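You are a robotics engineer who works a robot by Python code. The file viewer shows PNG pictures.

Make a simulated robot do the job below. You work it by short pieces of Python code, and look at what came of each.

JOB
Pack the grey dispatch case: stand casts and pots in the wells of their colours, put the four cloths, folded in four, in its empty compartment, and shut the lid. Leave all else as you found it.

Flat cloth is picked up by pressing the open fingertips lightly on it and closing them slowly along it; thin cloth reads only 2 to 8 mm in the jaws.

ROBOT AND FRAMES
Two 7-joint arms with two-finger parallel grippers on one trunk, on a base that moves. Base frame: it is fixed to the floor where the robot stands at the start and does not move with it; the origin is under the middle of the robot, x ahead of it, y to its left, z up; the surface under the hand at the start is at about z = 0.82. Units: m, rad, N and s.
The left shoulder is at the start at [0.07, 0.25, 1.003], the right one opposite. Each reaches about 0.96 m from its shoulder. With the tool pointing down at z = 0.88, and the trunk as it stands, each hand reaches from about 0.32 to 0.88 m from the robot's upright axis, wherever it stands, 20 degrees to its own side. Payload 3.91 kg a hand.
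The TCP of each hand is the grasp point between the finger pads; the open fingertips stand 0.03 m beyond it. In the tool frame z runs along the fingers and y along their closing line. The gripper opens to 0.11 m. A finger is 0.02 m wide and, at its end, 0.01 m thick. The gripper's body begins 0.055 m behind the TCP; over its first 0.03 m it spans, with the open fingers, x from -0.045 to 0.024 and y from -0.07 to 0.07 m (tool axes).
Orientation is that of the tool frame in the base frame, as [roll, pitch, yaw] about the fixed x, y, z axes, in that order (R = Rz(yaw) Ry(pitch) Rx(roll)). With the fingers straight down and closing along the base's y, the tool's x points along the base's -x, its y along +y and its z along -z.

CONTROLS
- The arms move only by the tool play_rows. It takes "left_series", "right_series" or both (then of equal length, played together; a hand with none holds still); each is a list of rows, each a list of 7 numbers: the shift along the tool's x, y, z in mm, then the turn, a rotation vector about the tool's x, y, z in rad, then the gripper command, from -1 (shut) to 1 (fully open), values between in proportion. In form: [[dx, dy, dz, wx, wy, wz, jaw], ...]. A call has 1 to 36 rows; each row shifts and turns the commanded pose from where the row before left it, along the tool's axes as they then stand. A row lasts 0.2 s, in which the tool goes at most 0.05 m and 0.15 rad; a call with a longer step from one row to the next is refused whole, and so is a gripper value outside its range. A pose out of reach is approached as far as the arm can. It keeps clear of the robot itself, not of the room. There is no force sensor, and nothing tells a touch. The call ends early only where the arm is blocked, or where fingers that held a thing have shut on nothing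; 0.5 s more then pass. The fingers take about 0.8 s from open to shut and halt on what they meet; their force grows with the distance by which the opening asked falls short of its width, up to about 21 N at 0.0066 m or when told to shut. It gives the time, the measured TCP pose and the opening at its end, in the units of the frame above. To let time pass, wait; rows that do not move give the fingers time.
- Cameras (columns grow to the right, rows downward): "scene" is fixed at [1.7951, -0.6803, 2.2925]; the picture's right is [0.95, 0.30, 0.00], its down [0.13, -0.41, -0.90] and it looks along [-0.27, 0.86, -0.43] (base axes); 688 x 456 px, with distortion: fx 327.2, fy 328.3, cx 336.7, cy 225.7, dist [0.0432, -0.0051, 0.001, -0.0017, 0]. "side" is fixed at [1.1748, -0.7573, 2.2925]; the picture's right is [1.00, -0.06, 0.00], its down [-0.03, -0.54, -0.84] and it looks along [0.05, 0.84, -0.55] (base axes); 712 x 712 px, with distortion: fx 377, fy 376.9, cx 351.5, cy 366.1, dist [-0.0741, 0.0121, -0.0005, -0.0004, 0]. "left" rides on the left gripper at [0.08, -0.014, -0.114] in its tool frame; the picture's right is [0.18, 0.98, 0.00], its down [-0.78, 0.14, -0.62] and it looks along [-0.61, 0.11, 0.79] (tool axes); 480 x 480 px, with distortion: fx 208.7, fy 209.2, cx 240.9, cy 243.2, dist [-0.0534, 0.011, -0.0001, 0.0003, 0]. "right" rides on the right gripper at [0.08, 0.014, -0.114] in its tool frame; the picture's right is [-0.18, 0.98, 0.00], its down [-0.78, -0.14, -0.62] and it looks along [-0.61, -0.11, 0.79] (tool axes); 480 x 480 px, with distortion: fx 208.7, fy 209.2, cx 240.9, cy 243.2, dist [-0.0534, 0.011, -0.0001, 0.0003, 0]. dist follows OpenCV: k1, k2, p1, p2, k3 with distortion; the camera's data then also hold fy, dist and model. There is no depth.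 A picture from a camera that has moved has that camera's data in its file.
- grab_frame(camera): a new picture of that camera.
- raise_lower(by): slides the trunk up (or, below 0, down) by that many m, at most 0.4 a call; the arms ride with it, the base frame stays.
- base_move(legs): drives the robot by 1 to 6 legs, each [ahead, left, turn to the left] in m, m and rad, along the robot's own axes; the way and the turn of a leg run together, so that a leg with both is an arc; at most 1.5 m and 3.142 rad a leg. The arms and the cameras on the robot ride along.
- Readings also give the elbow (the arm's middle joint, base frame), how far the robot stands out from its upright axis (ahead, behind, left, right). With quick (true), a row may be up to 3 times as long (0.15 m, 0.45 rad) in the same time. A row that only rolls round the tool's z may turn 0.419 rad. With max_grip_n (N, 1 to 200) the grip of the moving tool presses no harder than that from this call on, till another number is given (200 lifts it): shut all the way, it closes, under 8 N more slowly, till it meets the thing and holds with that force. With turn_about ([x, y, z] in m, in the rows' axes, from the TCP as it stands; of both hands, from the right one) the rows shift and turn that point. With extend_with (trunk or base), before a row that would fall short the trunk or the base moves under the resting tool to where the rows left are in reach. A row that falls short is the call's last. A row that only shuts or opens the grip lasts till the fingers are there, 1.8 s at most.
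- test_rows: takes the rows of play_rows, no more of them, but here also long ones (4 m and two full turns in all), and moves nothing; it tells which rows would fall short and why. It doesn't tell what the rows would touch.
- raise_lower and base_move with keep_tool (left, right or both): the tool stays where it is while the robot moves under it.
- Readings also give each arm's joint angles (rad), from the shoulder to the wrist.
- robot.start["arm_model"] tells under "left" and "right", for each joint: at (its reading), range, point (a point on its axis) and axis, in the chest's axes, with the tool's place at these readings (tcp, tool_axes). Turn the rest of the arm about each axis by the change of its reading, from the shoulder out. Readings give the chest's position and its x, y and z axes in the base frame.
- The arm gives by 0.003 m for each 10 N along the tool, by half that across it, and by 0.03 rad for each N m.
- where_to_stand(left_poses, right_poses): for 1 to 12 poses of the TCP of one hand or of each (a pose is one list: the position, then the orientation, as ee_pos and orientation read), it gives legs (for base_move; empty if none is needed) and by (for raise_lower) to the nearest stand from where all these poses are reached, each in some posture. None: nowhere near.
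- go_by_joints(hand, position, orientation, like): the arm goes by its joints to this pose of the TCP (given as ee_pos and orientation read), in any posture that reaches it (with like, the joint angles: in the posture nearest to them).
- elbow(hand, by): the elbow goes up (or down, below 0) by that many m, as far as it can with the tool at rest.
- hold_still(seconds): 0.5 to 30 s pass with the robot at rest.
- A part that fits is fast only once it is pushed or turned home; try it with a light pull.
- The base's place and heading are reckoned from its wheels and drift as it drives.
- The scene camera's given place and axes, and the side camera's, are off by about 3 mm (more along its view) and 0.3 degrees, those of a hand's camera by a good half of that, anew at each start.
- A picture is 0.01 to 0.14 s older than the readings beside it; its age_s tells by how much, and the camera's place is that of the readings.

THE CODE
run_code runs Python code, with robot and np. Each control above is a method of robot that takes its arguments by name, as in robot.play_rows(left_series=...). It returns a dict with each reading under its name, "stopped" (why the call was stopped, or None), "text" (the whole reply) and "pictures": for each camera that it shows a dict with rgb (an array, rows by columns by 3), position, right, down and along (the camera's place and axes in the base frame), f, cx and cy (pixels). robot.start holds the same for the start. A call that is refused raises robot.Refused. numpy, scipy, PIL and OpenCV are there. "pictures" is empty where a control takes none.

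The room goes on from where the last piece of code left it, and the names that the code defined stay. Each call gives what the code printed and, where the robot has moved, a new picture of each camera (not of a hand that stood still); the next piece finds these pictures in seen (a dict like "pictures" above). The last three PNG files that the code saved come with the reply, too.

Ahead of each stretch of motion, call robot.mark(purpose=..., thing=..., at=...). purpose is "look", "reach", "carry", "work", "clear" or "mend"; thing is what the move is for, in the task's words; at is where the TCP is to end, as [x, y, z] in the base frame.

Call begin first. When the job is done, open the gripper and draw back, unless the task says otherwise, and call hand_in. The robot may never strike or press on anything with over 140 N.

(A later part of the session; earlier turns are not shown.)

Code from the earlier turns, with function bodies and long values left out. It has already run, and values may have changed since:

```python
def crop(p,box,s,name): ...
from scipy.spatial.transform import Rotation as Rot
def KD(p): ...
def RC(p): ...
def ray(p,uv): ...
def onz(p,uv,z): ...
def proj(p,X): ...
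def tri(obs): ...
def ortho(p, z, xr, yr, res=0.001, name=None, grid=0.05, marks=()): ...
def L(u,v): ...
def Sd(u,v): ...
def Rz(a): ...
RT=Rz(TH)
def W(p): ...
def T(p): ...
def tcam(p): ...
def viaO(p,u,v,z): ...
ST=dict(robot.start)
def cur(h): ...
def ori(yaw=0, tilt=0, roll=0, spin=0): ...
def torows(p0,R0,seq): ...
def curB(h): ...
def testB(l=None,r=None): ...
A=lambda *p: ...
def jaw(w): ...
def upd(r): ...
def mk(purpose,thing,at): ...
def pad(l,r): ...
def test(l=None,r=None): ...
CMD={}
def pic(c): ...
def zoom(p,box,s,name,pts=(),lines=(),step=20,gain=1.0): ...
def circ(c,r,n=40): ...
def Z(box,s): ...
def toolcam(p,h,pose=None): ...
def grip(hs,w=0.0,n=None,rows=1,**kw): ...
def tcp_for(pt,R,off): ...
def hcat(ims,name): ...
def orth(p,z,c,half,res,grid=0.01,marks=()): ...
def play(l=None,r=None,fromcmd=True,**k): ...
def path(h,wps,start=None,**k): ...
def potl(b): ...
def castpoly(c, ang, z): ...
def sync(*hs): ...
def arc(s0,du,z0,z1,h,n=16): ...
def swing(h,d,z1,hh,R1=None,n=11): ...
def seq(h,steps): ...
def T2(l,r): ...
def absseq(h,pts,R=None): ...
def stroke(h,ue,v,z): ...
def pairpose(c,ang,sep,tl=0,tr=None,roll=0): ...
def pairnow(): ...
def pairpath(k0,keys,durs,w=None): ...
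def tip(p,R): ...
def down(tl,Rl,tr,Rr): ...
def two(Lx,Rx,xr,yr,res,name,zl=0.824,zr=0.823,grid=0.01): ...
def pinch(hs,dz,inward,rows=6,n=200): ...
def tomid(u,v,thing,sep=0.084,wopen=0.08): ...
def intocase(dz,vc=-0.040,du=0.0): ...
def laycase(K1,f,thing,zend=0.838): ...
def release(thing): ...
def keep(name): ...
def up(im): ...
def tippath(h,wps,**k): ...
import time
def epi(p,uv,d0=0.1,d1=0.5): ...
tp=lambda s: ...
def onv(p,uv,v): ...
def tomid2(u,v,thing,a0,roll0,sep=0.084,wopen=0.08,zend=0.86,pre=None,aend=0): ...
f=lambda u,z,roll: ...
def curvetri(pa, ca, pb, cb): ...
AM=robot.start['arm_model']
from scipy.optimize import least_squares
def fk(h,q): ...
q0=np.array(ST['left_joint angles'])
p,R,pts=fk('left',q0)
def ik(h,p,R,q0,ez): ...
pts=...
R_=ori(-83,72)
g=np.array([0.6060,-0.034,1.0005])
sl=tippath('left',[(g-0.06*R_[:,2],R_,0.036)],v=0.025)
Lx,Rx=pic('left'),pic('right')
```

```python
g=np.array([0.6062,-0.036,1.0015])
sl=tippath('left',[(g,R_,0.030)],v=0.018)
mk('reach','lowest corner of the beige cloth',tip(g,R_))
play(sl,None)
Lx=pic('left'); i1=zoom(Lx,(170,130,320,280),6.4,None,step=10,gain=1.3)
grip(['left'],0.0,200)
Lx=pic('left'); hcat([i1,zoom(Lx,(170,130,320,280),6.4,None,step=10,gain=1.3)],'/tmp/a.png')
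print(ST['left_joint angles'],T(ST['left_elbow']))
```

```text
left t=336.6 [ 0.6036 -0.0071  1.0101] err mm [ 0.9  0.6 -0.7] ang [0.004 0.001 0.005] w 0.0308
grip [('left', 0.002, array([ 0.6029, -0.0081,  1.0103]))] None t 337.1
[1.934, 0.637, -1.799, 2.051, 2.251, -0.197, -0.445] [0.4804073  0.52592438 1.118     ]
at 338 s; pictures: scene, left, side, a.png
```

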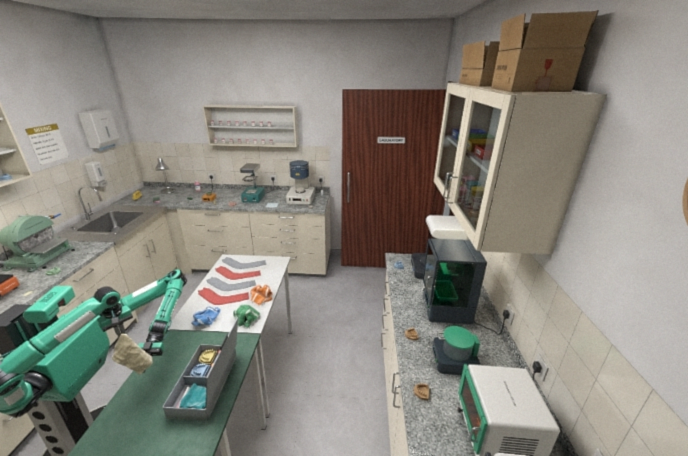

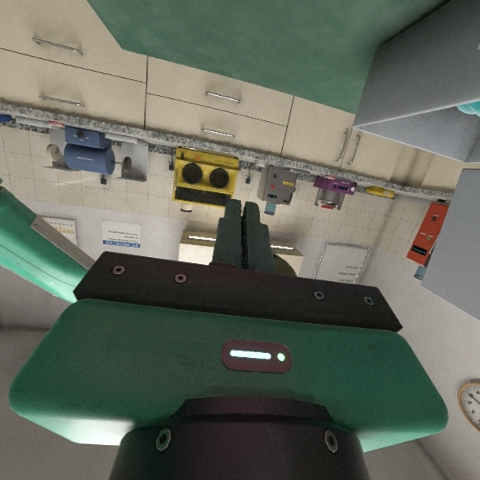

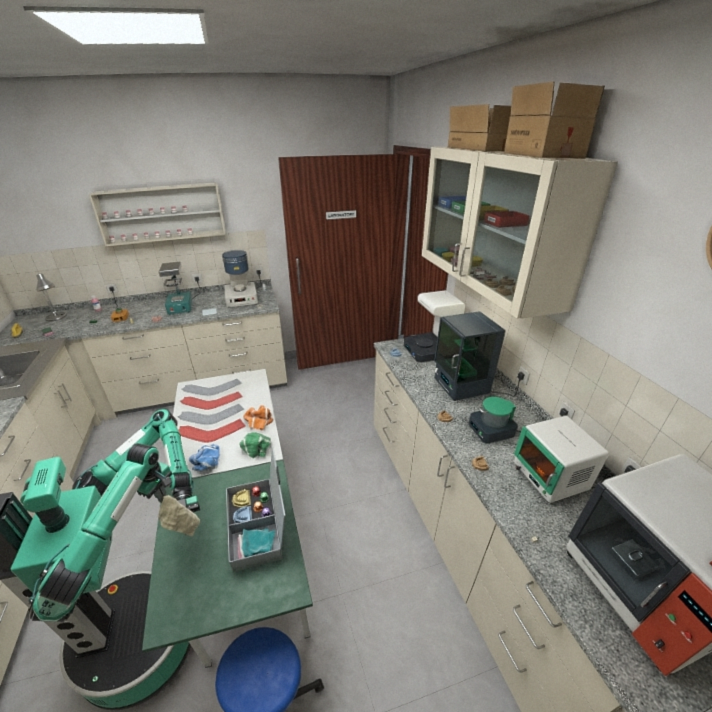

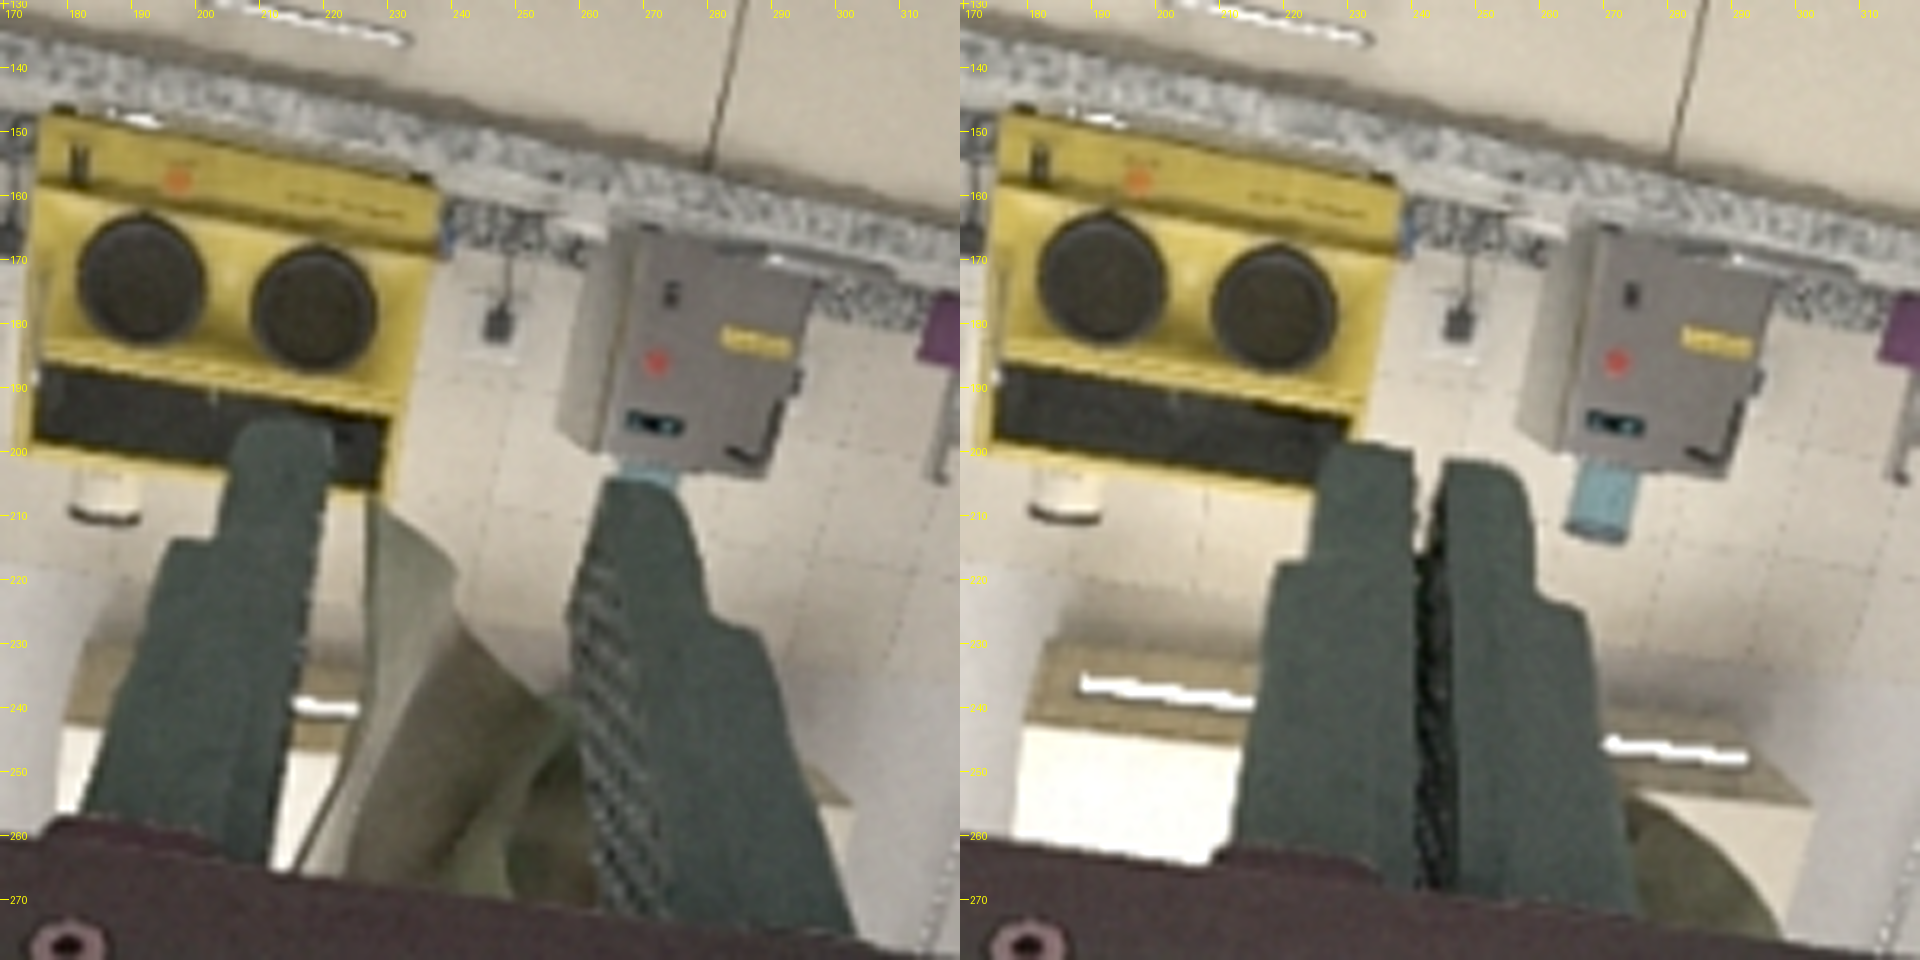

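```python
sl=tippath('left',[([0.595,0.03,1.085],ori(-86,45)),([0.58,0.055,1.18],ori(-90,10))],durs=[6,6])
sr=tippath('right',[([0.575,-0.11,1.205],ori(122,8)),([0.575,-0.155,1.16],ori(100,22))],durs=[6,6],n=len(sl))
print(len(sl),len(sr),np.linalg.norm(tp(sl)-tp(sr),axis=1).round(3),test(sl,sr))
mk('work','beige cloth: open it out',sl[-1][0])
play(sl,sr)
time.sleep(0.6)
Lx,Rx,Sc,Sx=pic('left'),pic('right'),pic('scene'),pic('side')
hcat([zoom(Lx,(140,90,340,290),4.8,None,step=10,gain=1.1),zoom(Rx,(140,90,340,290),4.8,None,step=10,gain=1.1)],'/tmp/a.png')
hcat([zoom(Sc,(85,310,175,410),9,None,step=10,gain=1.0),zoom(Sx,(125,470,215,570),9,None,step=10,gain=1.0)],'/tmp/b.png')
print(ST['left_joint angles'],ST['right_joint angles'],T(ST['left_elbow']),T(ST['right_elbow']))
```

```text
12 12 [0.216 0.206 0.198 0.194 0.193 0.193 0.191 0.191 0.195 0.203 0.211 0.216] every row is in reach
left t=341.4 [0.5809 0.0606 1.2085] err mm [ 0.9  0.4 -1. ] ang [0.004 0.001 0.004] w 0.002
right t=341.4 [ 0.5758 -0.166   1.1864] err mm [-1.2  0.  -1.4] ang [ 0.004 -0.005  0.002] w 0.0032
[2.489, 0.319, -1.791, 1.443, 2.492, -1.621, -0.445] [2.602, 0.813, -2.016, 1.658, -0.564, 1.623, 2.241] [0.40516496 0.41003214 1.3069    ] [ 0.32719934 -0.47546153  1.2451    ]
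at 345 s; pictures: scene, right, left, side, a.png, b.png
```

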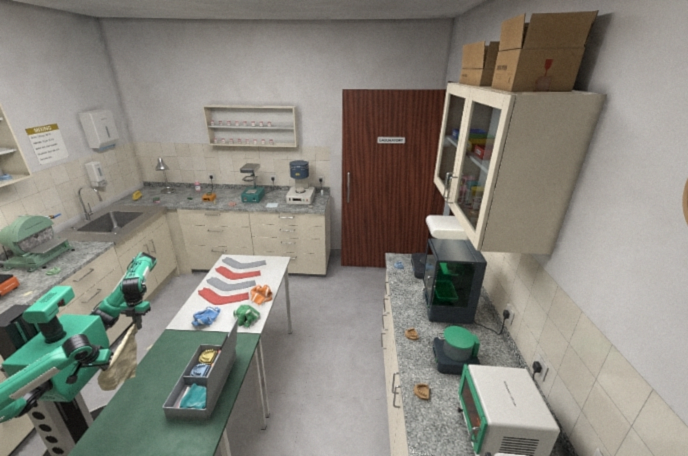

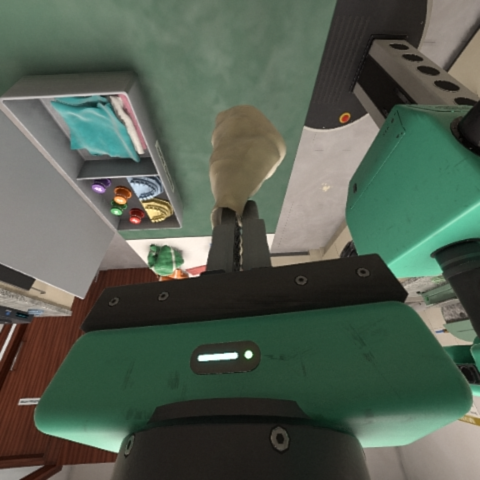

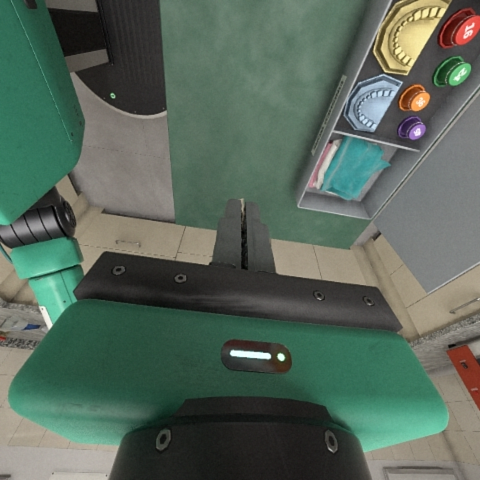

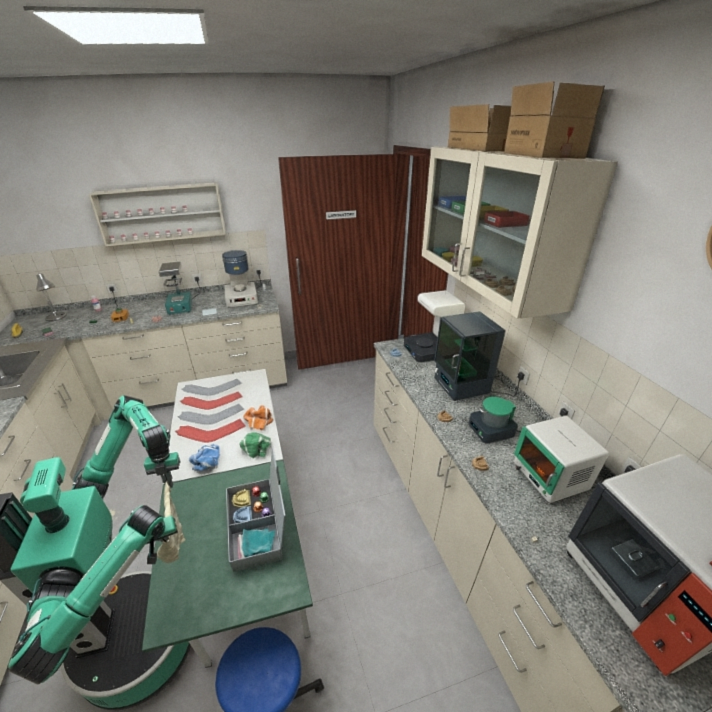

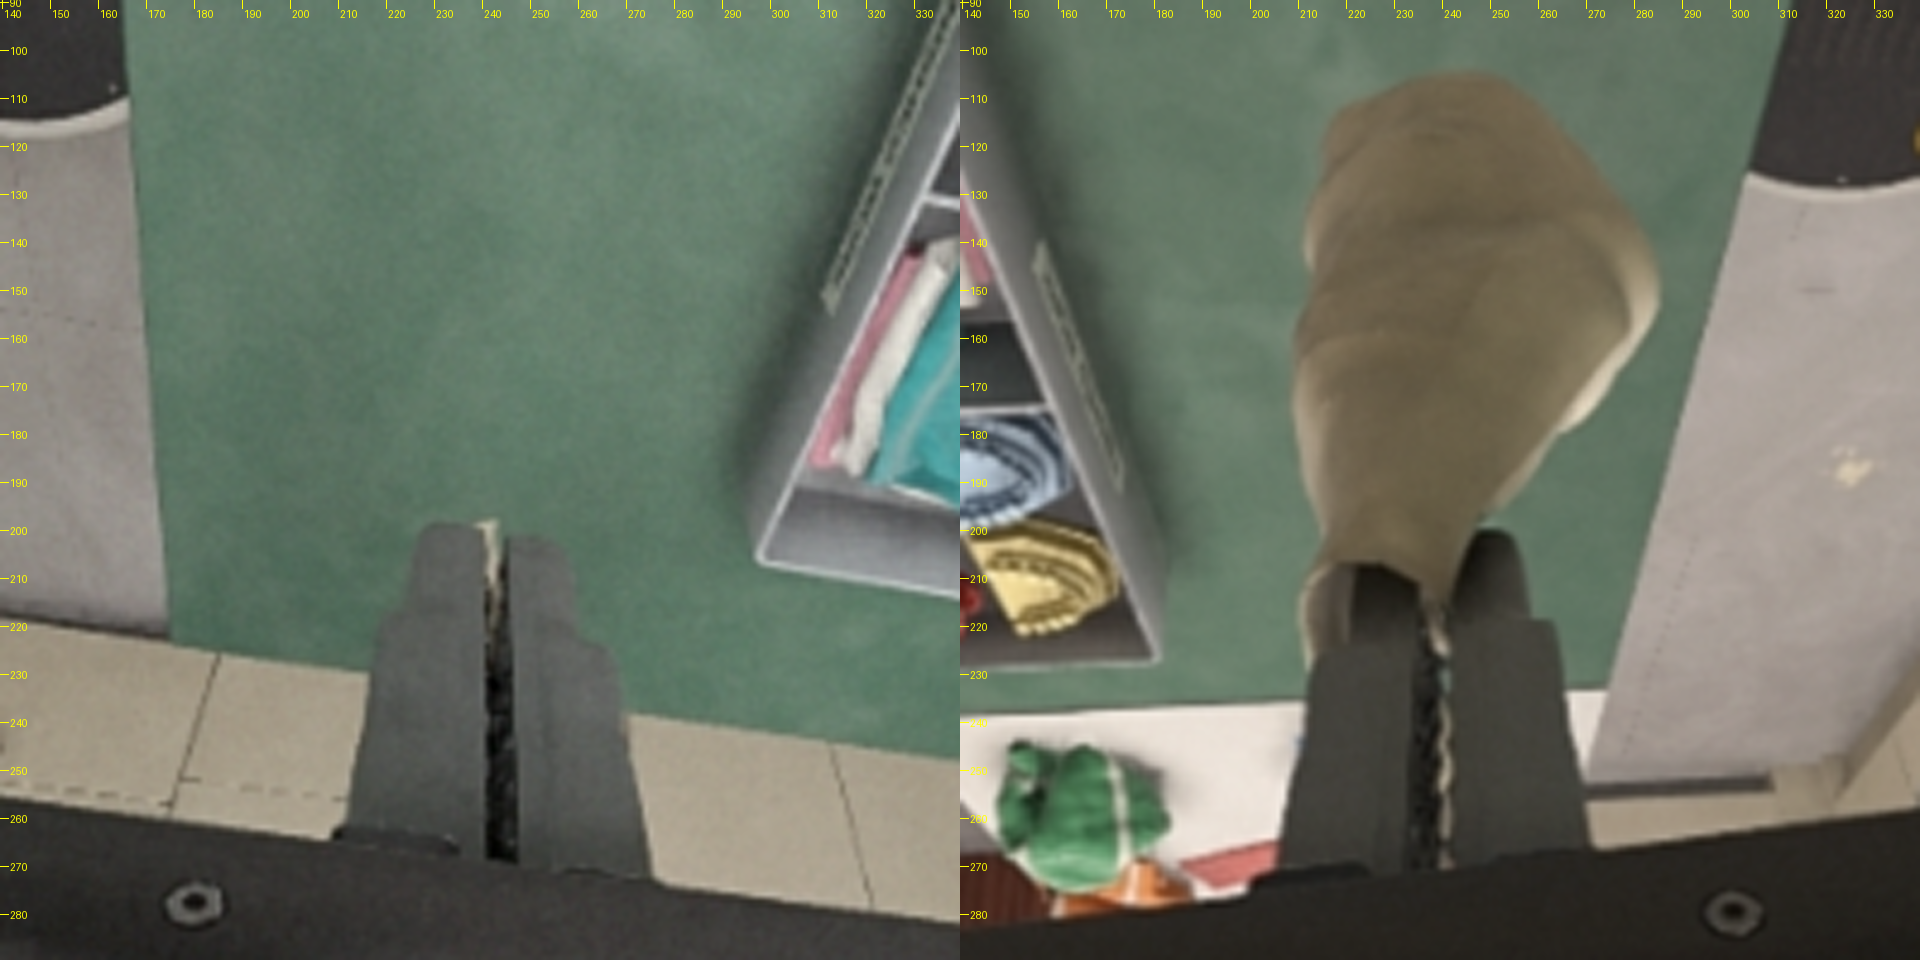

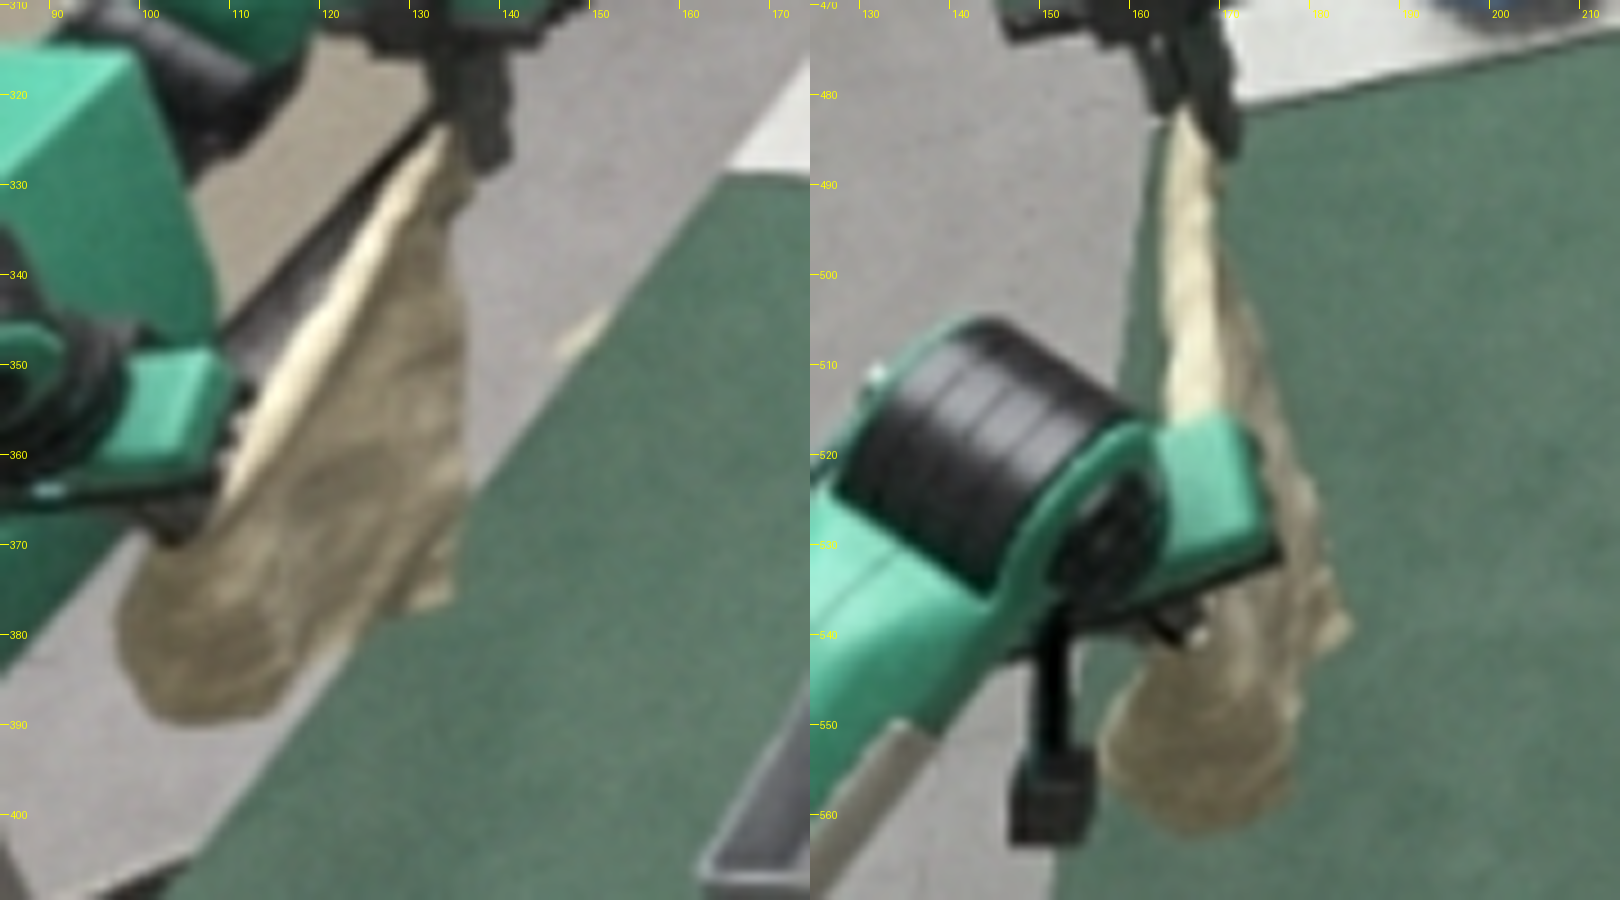

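```python
p,R=CMD['right']
sr=path('right',[(p+[0,0.004,-0.012],R,0.03),([0.575,-0.205,1.14],ori(94,42),0.05),([0.575,-0.185,1.075],ori(90,60),0.05)],durs=[2.5,4,5])
sl=tippath('left',[([0.578,0.055,1.19],ori(-90,8)),([0.575,0.055,1.22],ori(-90,-8))],durs=[4,7],n=len(sr))
print(len(sl),len(sr),test(sl,sr))
mk('reach','beige cloth: next corner',sr[-1][0])
play(sl,sr)
time.sleep(1.2)
Lx,Rx,Sc,Sx=pic('left'),pic('right'),pic('scene'),pic('side')
hcat([zoom(Lx,(140,90,340,290),4.8,None,step=10,gain=1.1),zoom(Rx,(140,90,340,290),4.8,None,step=10,gain=1.1)],'/tmp/a.png')
hcat([zoom(Sc,(95,305,185,400),9.5,None,step=10,gain=1.0),zoom(Sx,(130,465,220,560),9.5,None,step=10,gain=1.0)],'/tmp/b.png')
print(ST['left_joint angles'],ST['right_joint angles'],T(ST['left_elbow']),T(ST['right_elbow']))
```

```text
12 12 every row is in reach
left t=352.9 [0.5757 0.0499 1.249 ] err mm [ 0.7 -1.  -0.7] ang [0.007 0.004 0.006] w 0.002
right t=352.9 [ 0.5741 -0.1848  1.0734] err mm [-0.9  0.2 -1.6] ang [ 0.002 -0.003 -0.005] w 0.0492
[2.562, 0.117, -1.85, 1.213, 2.463, -1.937, -0.517] [2.368, 1.239, -2.047, 1.976, -0.396, 1.075, 2.126] [0.3920732  0.33104717 1.3351    ] [ 0.28095324 -0.56903006  1.102     ]
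at 357 s; pictures: scene, right, left, side, a.png, b.png
```

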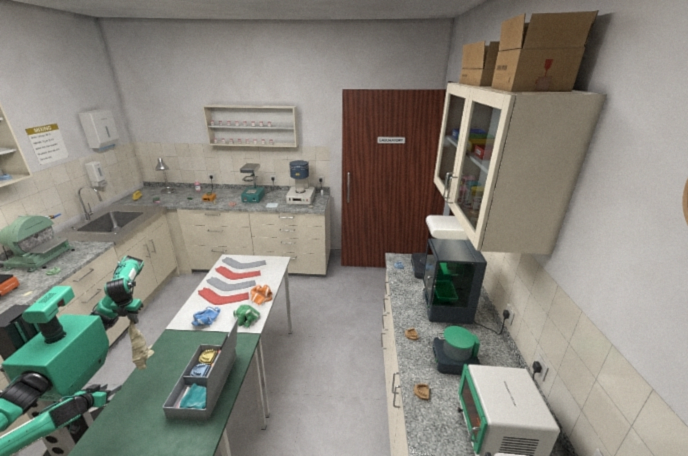

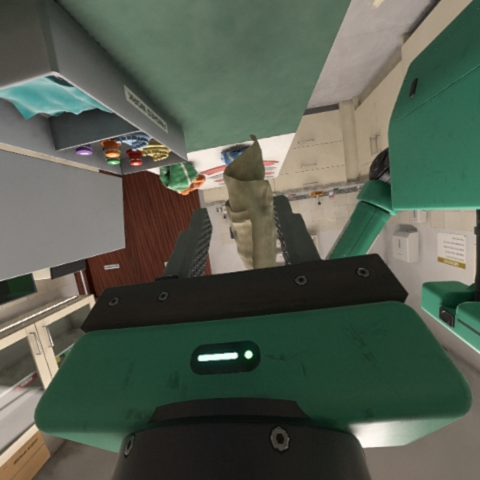

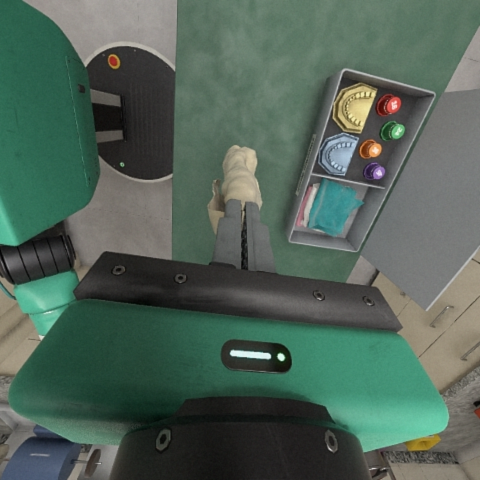

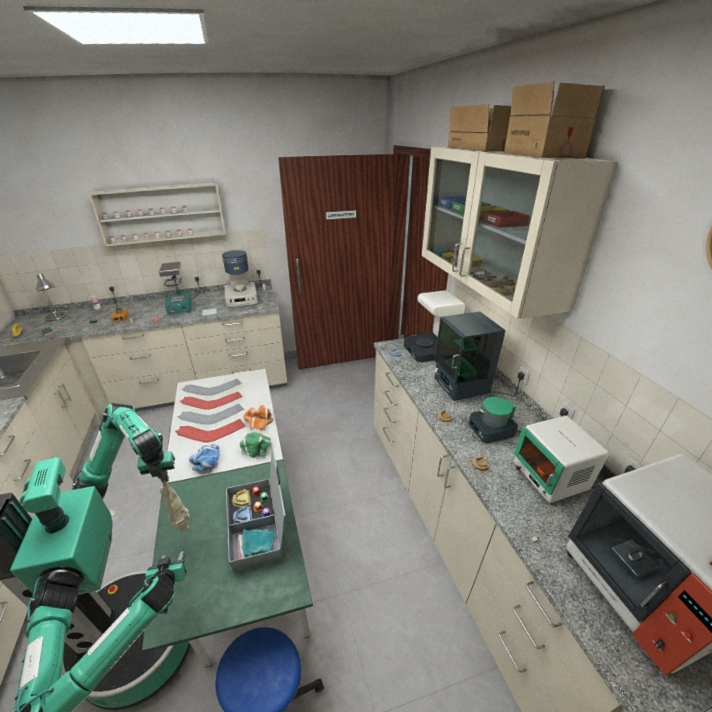

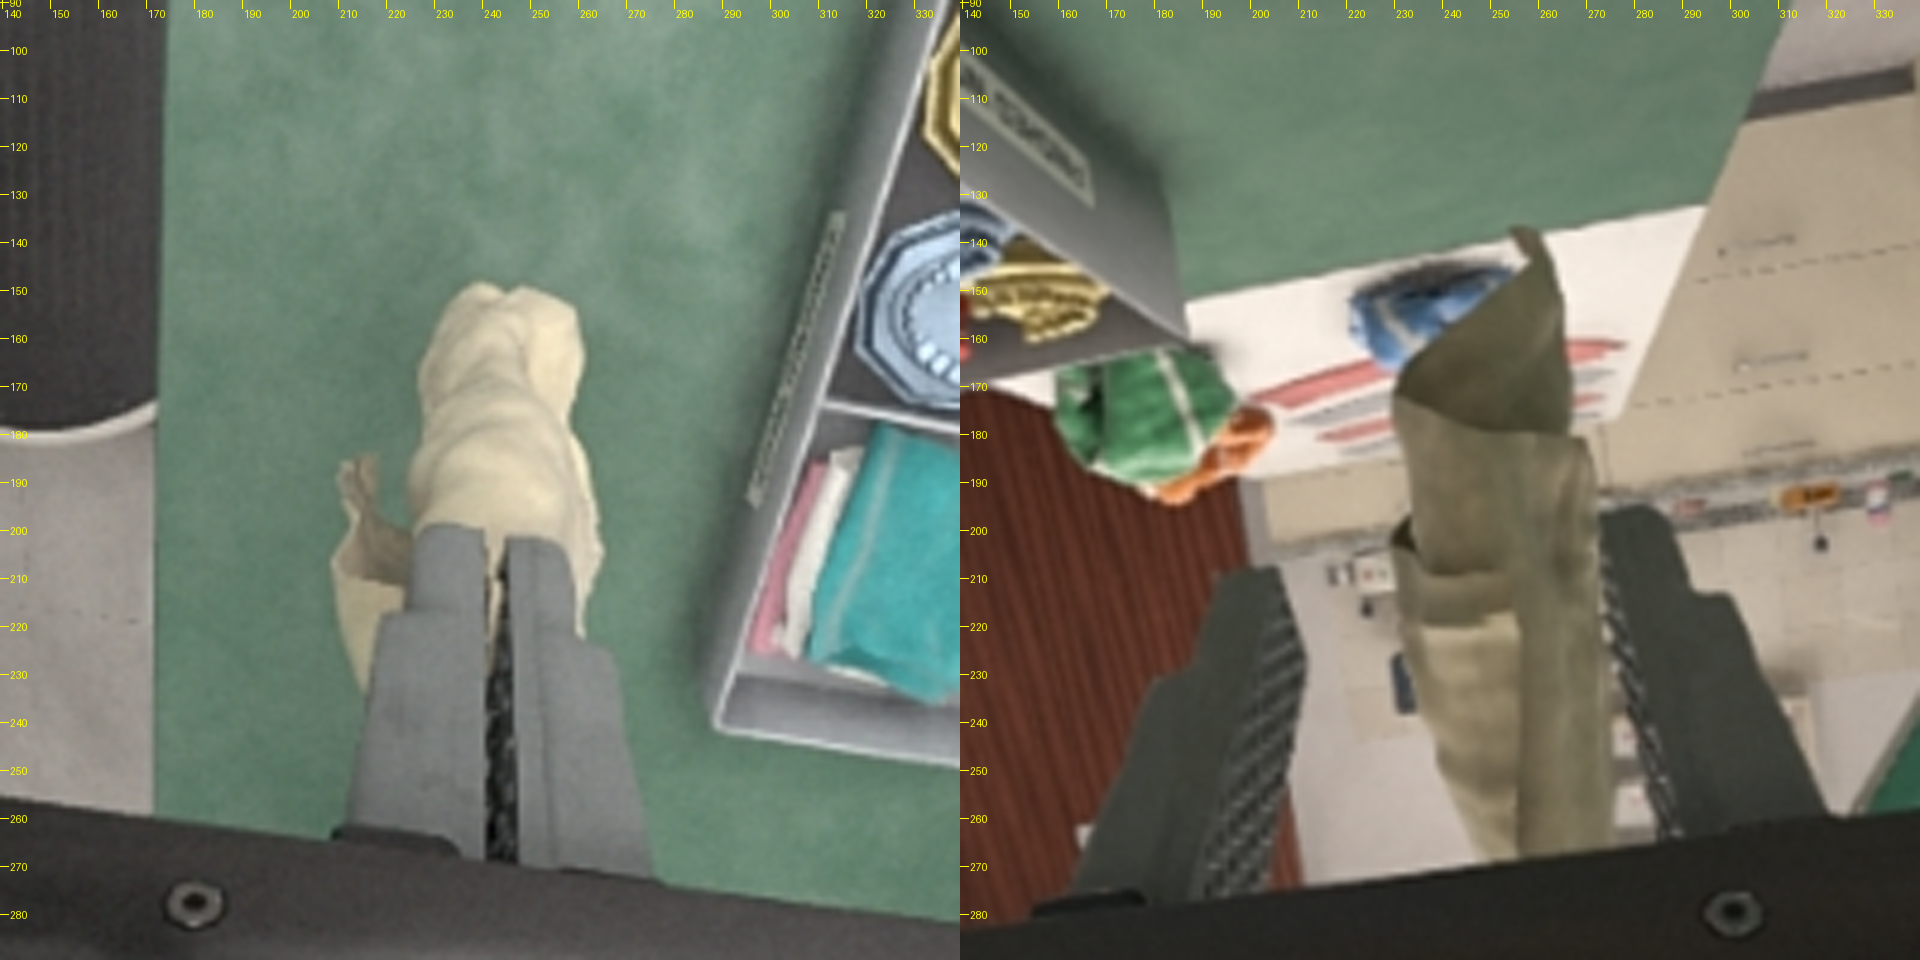

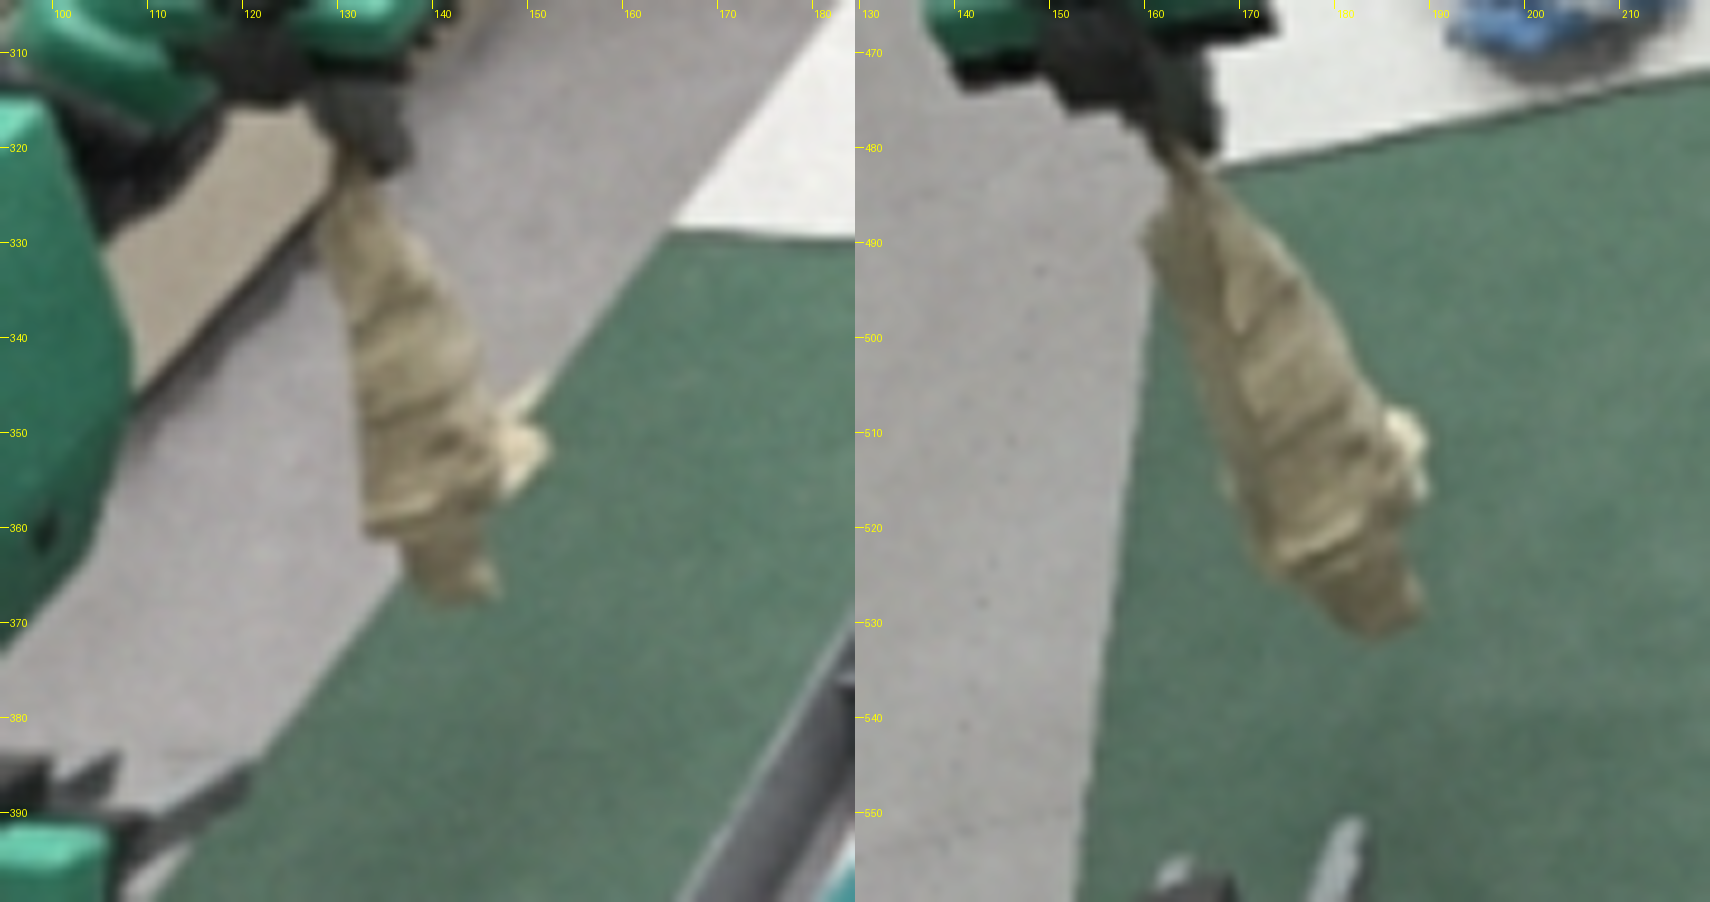

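```python
print('C',tri([(Rx,(256,137)),(Sc,(146.5,367)),(Sx,(189,529))]))
print('D?',tri([(Rx,(269,181)),(Sc,(133,360.5)),(Sx,(174,525))]))
print('D?',tri([(Rx,(269,181)),(Lx,(213,185))]))
print('far',tri([(Sc,(152,351)),(Sx,(189.5,511))]))
ls=[epi(Lx,q) for q in [(211,185),(217,184),(209,206)]]
hcat([zoom(Rx,(215,125,295,275),6.4,None,step=10,gain=1.5),zoom(Rx,(215,125,295,275),6.4,None,step=10,gain=1.5,lines=ls),zoom(Lx,(195,140,275,240),9.6,None,step=10,gain=0.8)],'/tmp/a.png')
RxA=Rx
```

```text
C (array([0.56649032, 0.04131438, 0.93480787]), [array([-10.8,   0.2]), array([0.4, 2.4]), array([-6.2, -1.9])])
D? (array([0.54516207, 0.00572672, 1.0182896 ]), [array([-3.5,  1.6]), array([0.7, 2.3]), array([-3.2, -1.6])])
D? (array([0.53900319, 0.01580023, 1.01544372]), [array([ 0., -0.]), array([0., 0.])])
far (array([0.62323942, 0.02891195, 1.05703562]), [array([-1.1,  2.6]), array([ 0. , -3.1])])
at 357 s; pictures: a.png
```

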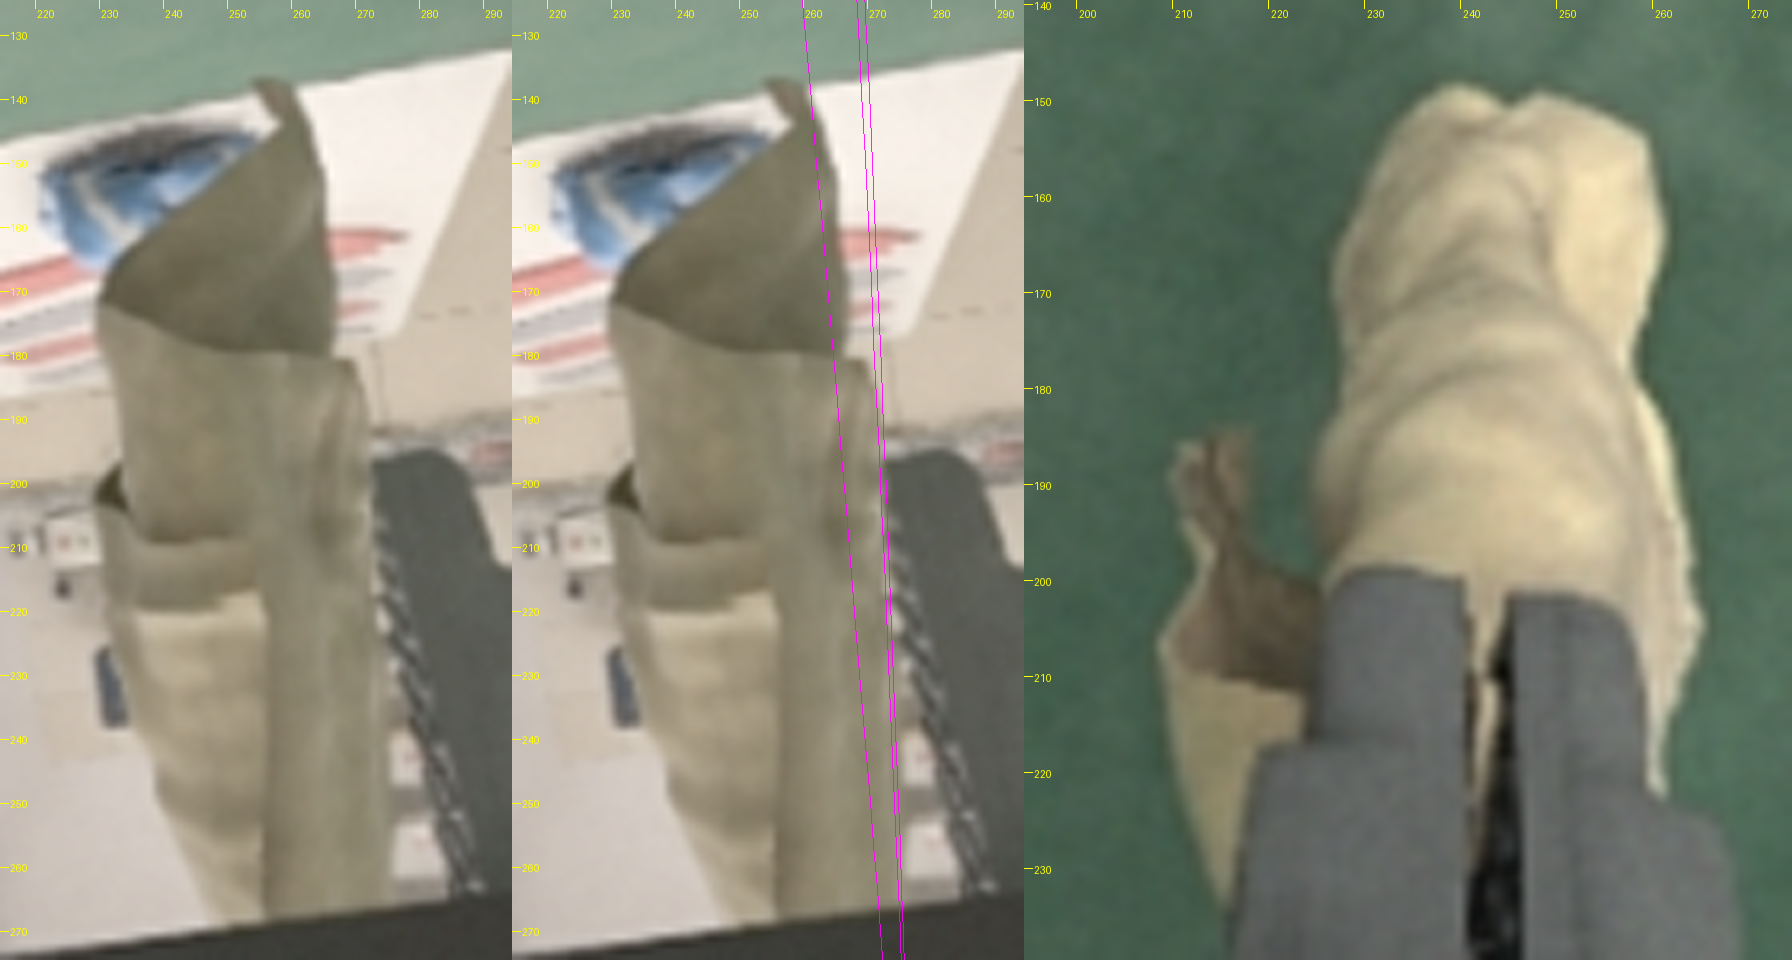

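```python
sl=tippath('left',[([0.57,0.055,1.22],ori(-40,-5)),([0.56,0.055,1.22],ori(12,-3))],durs=[7.5,7.5])
sr=path('right',[([0.595,-0.09,1.04],ori(90,76),0.042)],n=len(sl))
print(len(sl),len(sr),test(sl,sr))
mk('reach','neighbouring corner of the beige cloth',sr[-1][0])
play(sl,sr)
time.sleep(1.2)
Lx,Rx,Sc,Sx=pic('left'),pic('right'),pic('scene'),pic('side')
hcat([zoom(Lx,(175,120,305,250),7.4,None,step=10,gain=0.9),zoom(Rx,(160,110,320,280),5.6,None,step=10,gain=1.3)],'/tmp/a.png')
hcat([zoom(Sc,(95,305,185,400),9.5,None,step=10,gain=1.0),zoom(Sx,(130,465,220,560),9.5,None,step=10,gain=1.0)],'/tmp/b.png')
print(ST['left_joint angles'],ST['right_joint angles'],T(ST['left_elbow']),T(ST['right_elbow']))
```

```text
16 16 every row is in reach
left t=363.1 [0.5622 0.0551 1.2497] err mm [ 0.7 -0.2 -0.3] ang [0.005 0.003 0.002] w 0.002
right t=363.1 [ 0.5942 -0.0899  1.039 ] err mm [-0.8  0.1 -1. ] ang [-0.     0.001  0.001] w 0.0432
[2.604, 0.187, -1.897, 1.279, 2.608, -1.822, 1.258] [2.091, 1.115, -1.96, 2.047, -0.115, 0.709, 1.82] [0.37704139 0.35917268 1.3401    ] [ 0.34193124 -0.54735187  1.092     ]
at 364 s; pictures: scene, right, left, side, a.png, b.png
```

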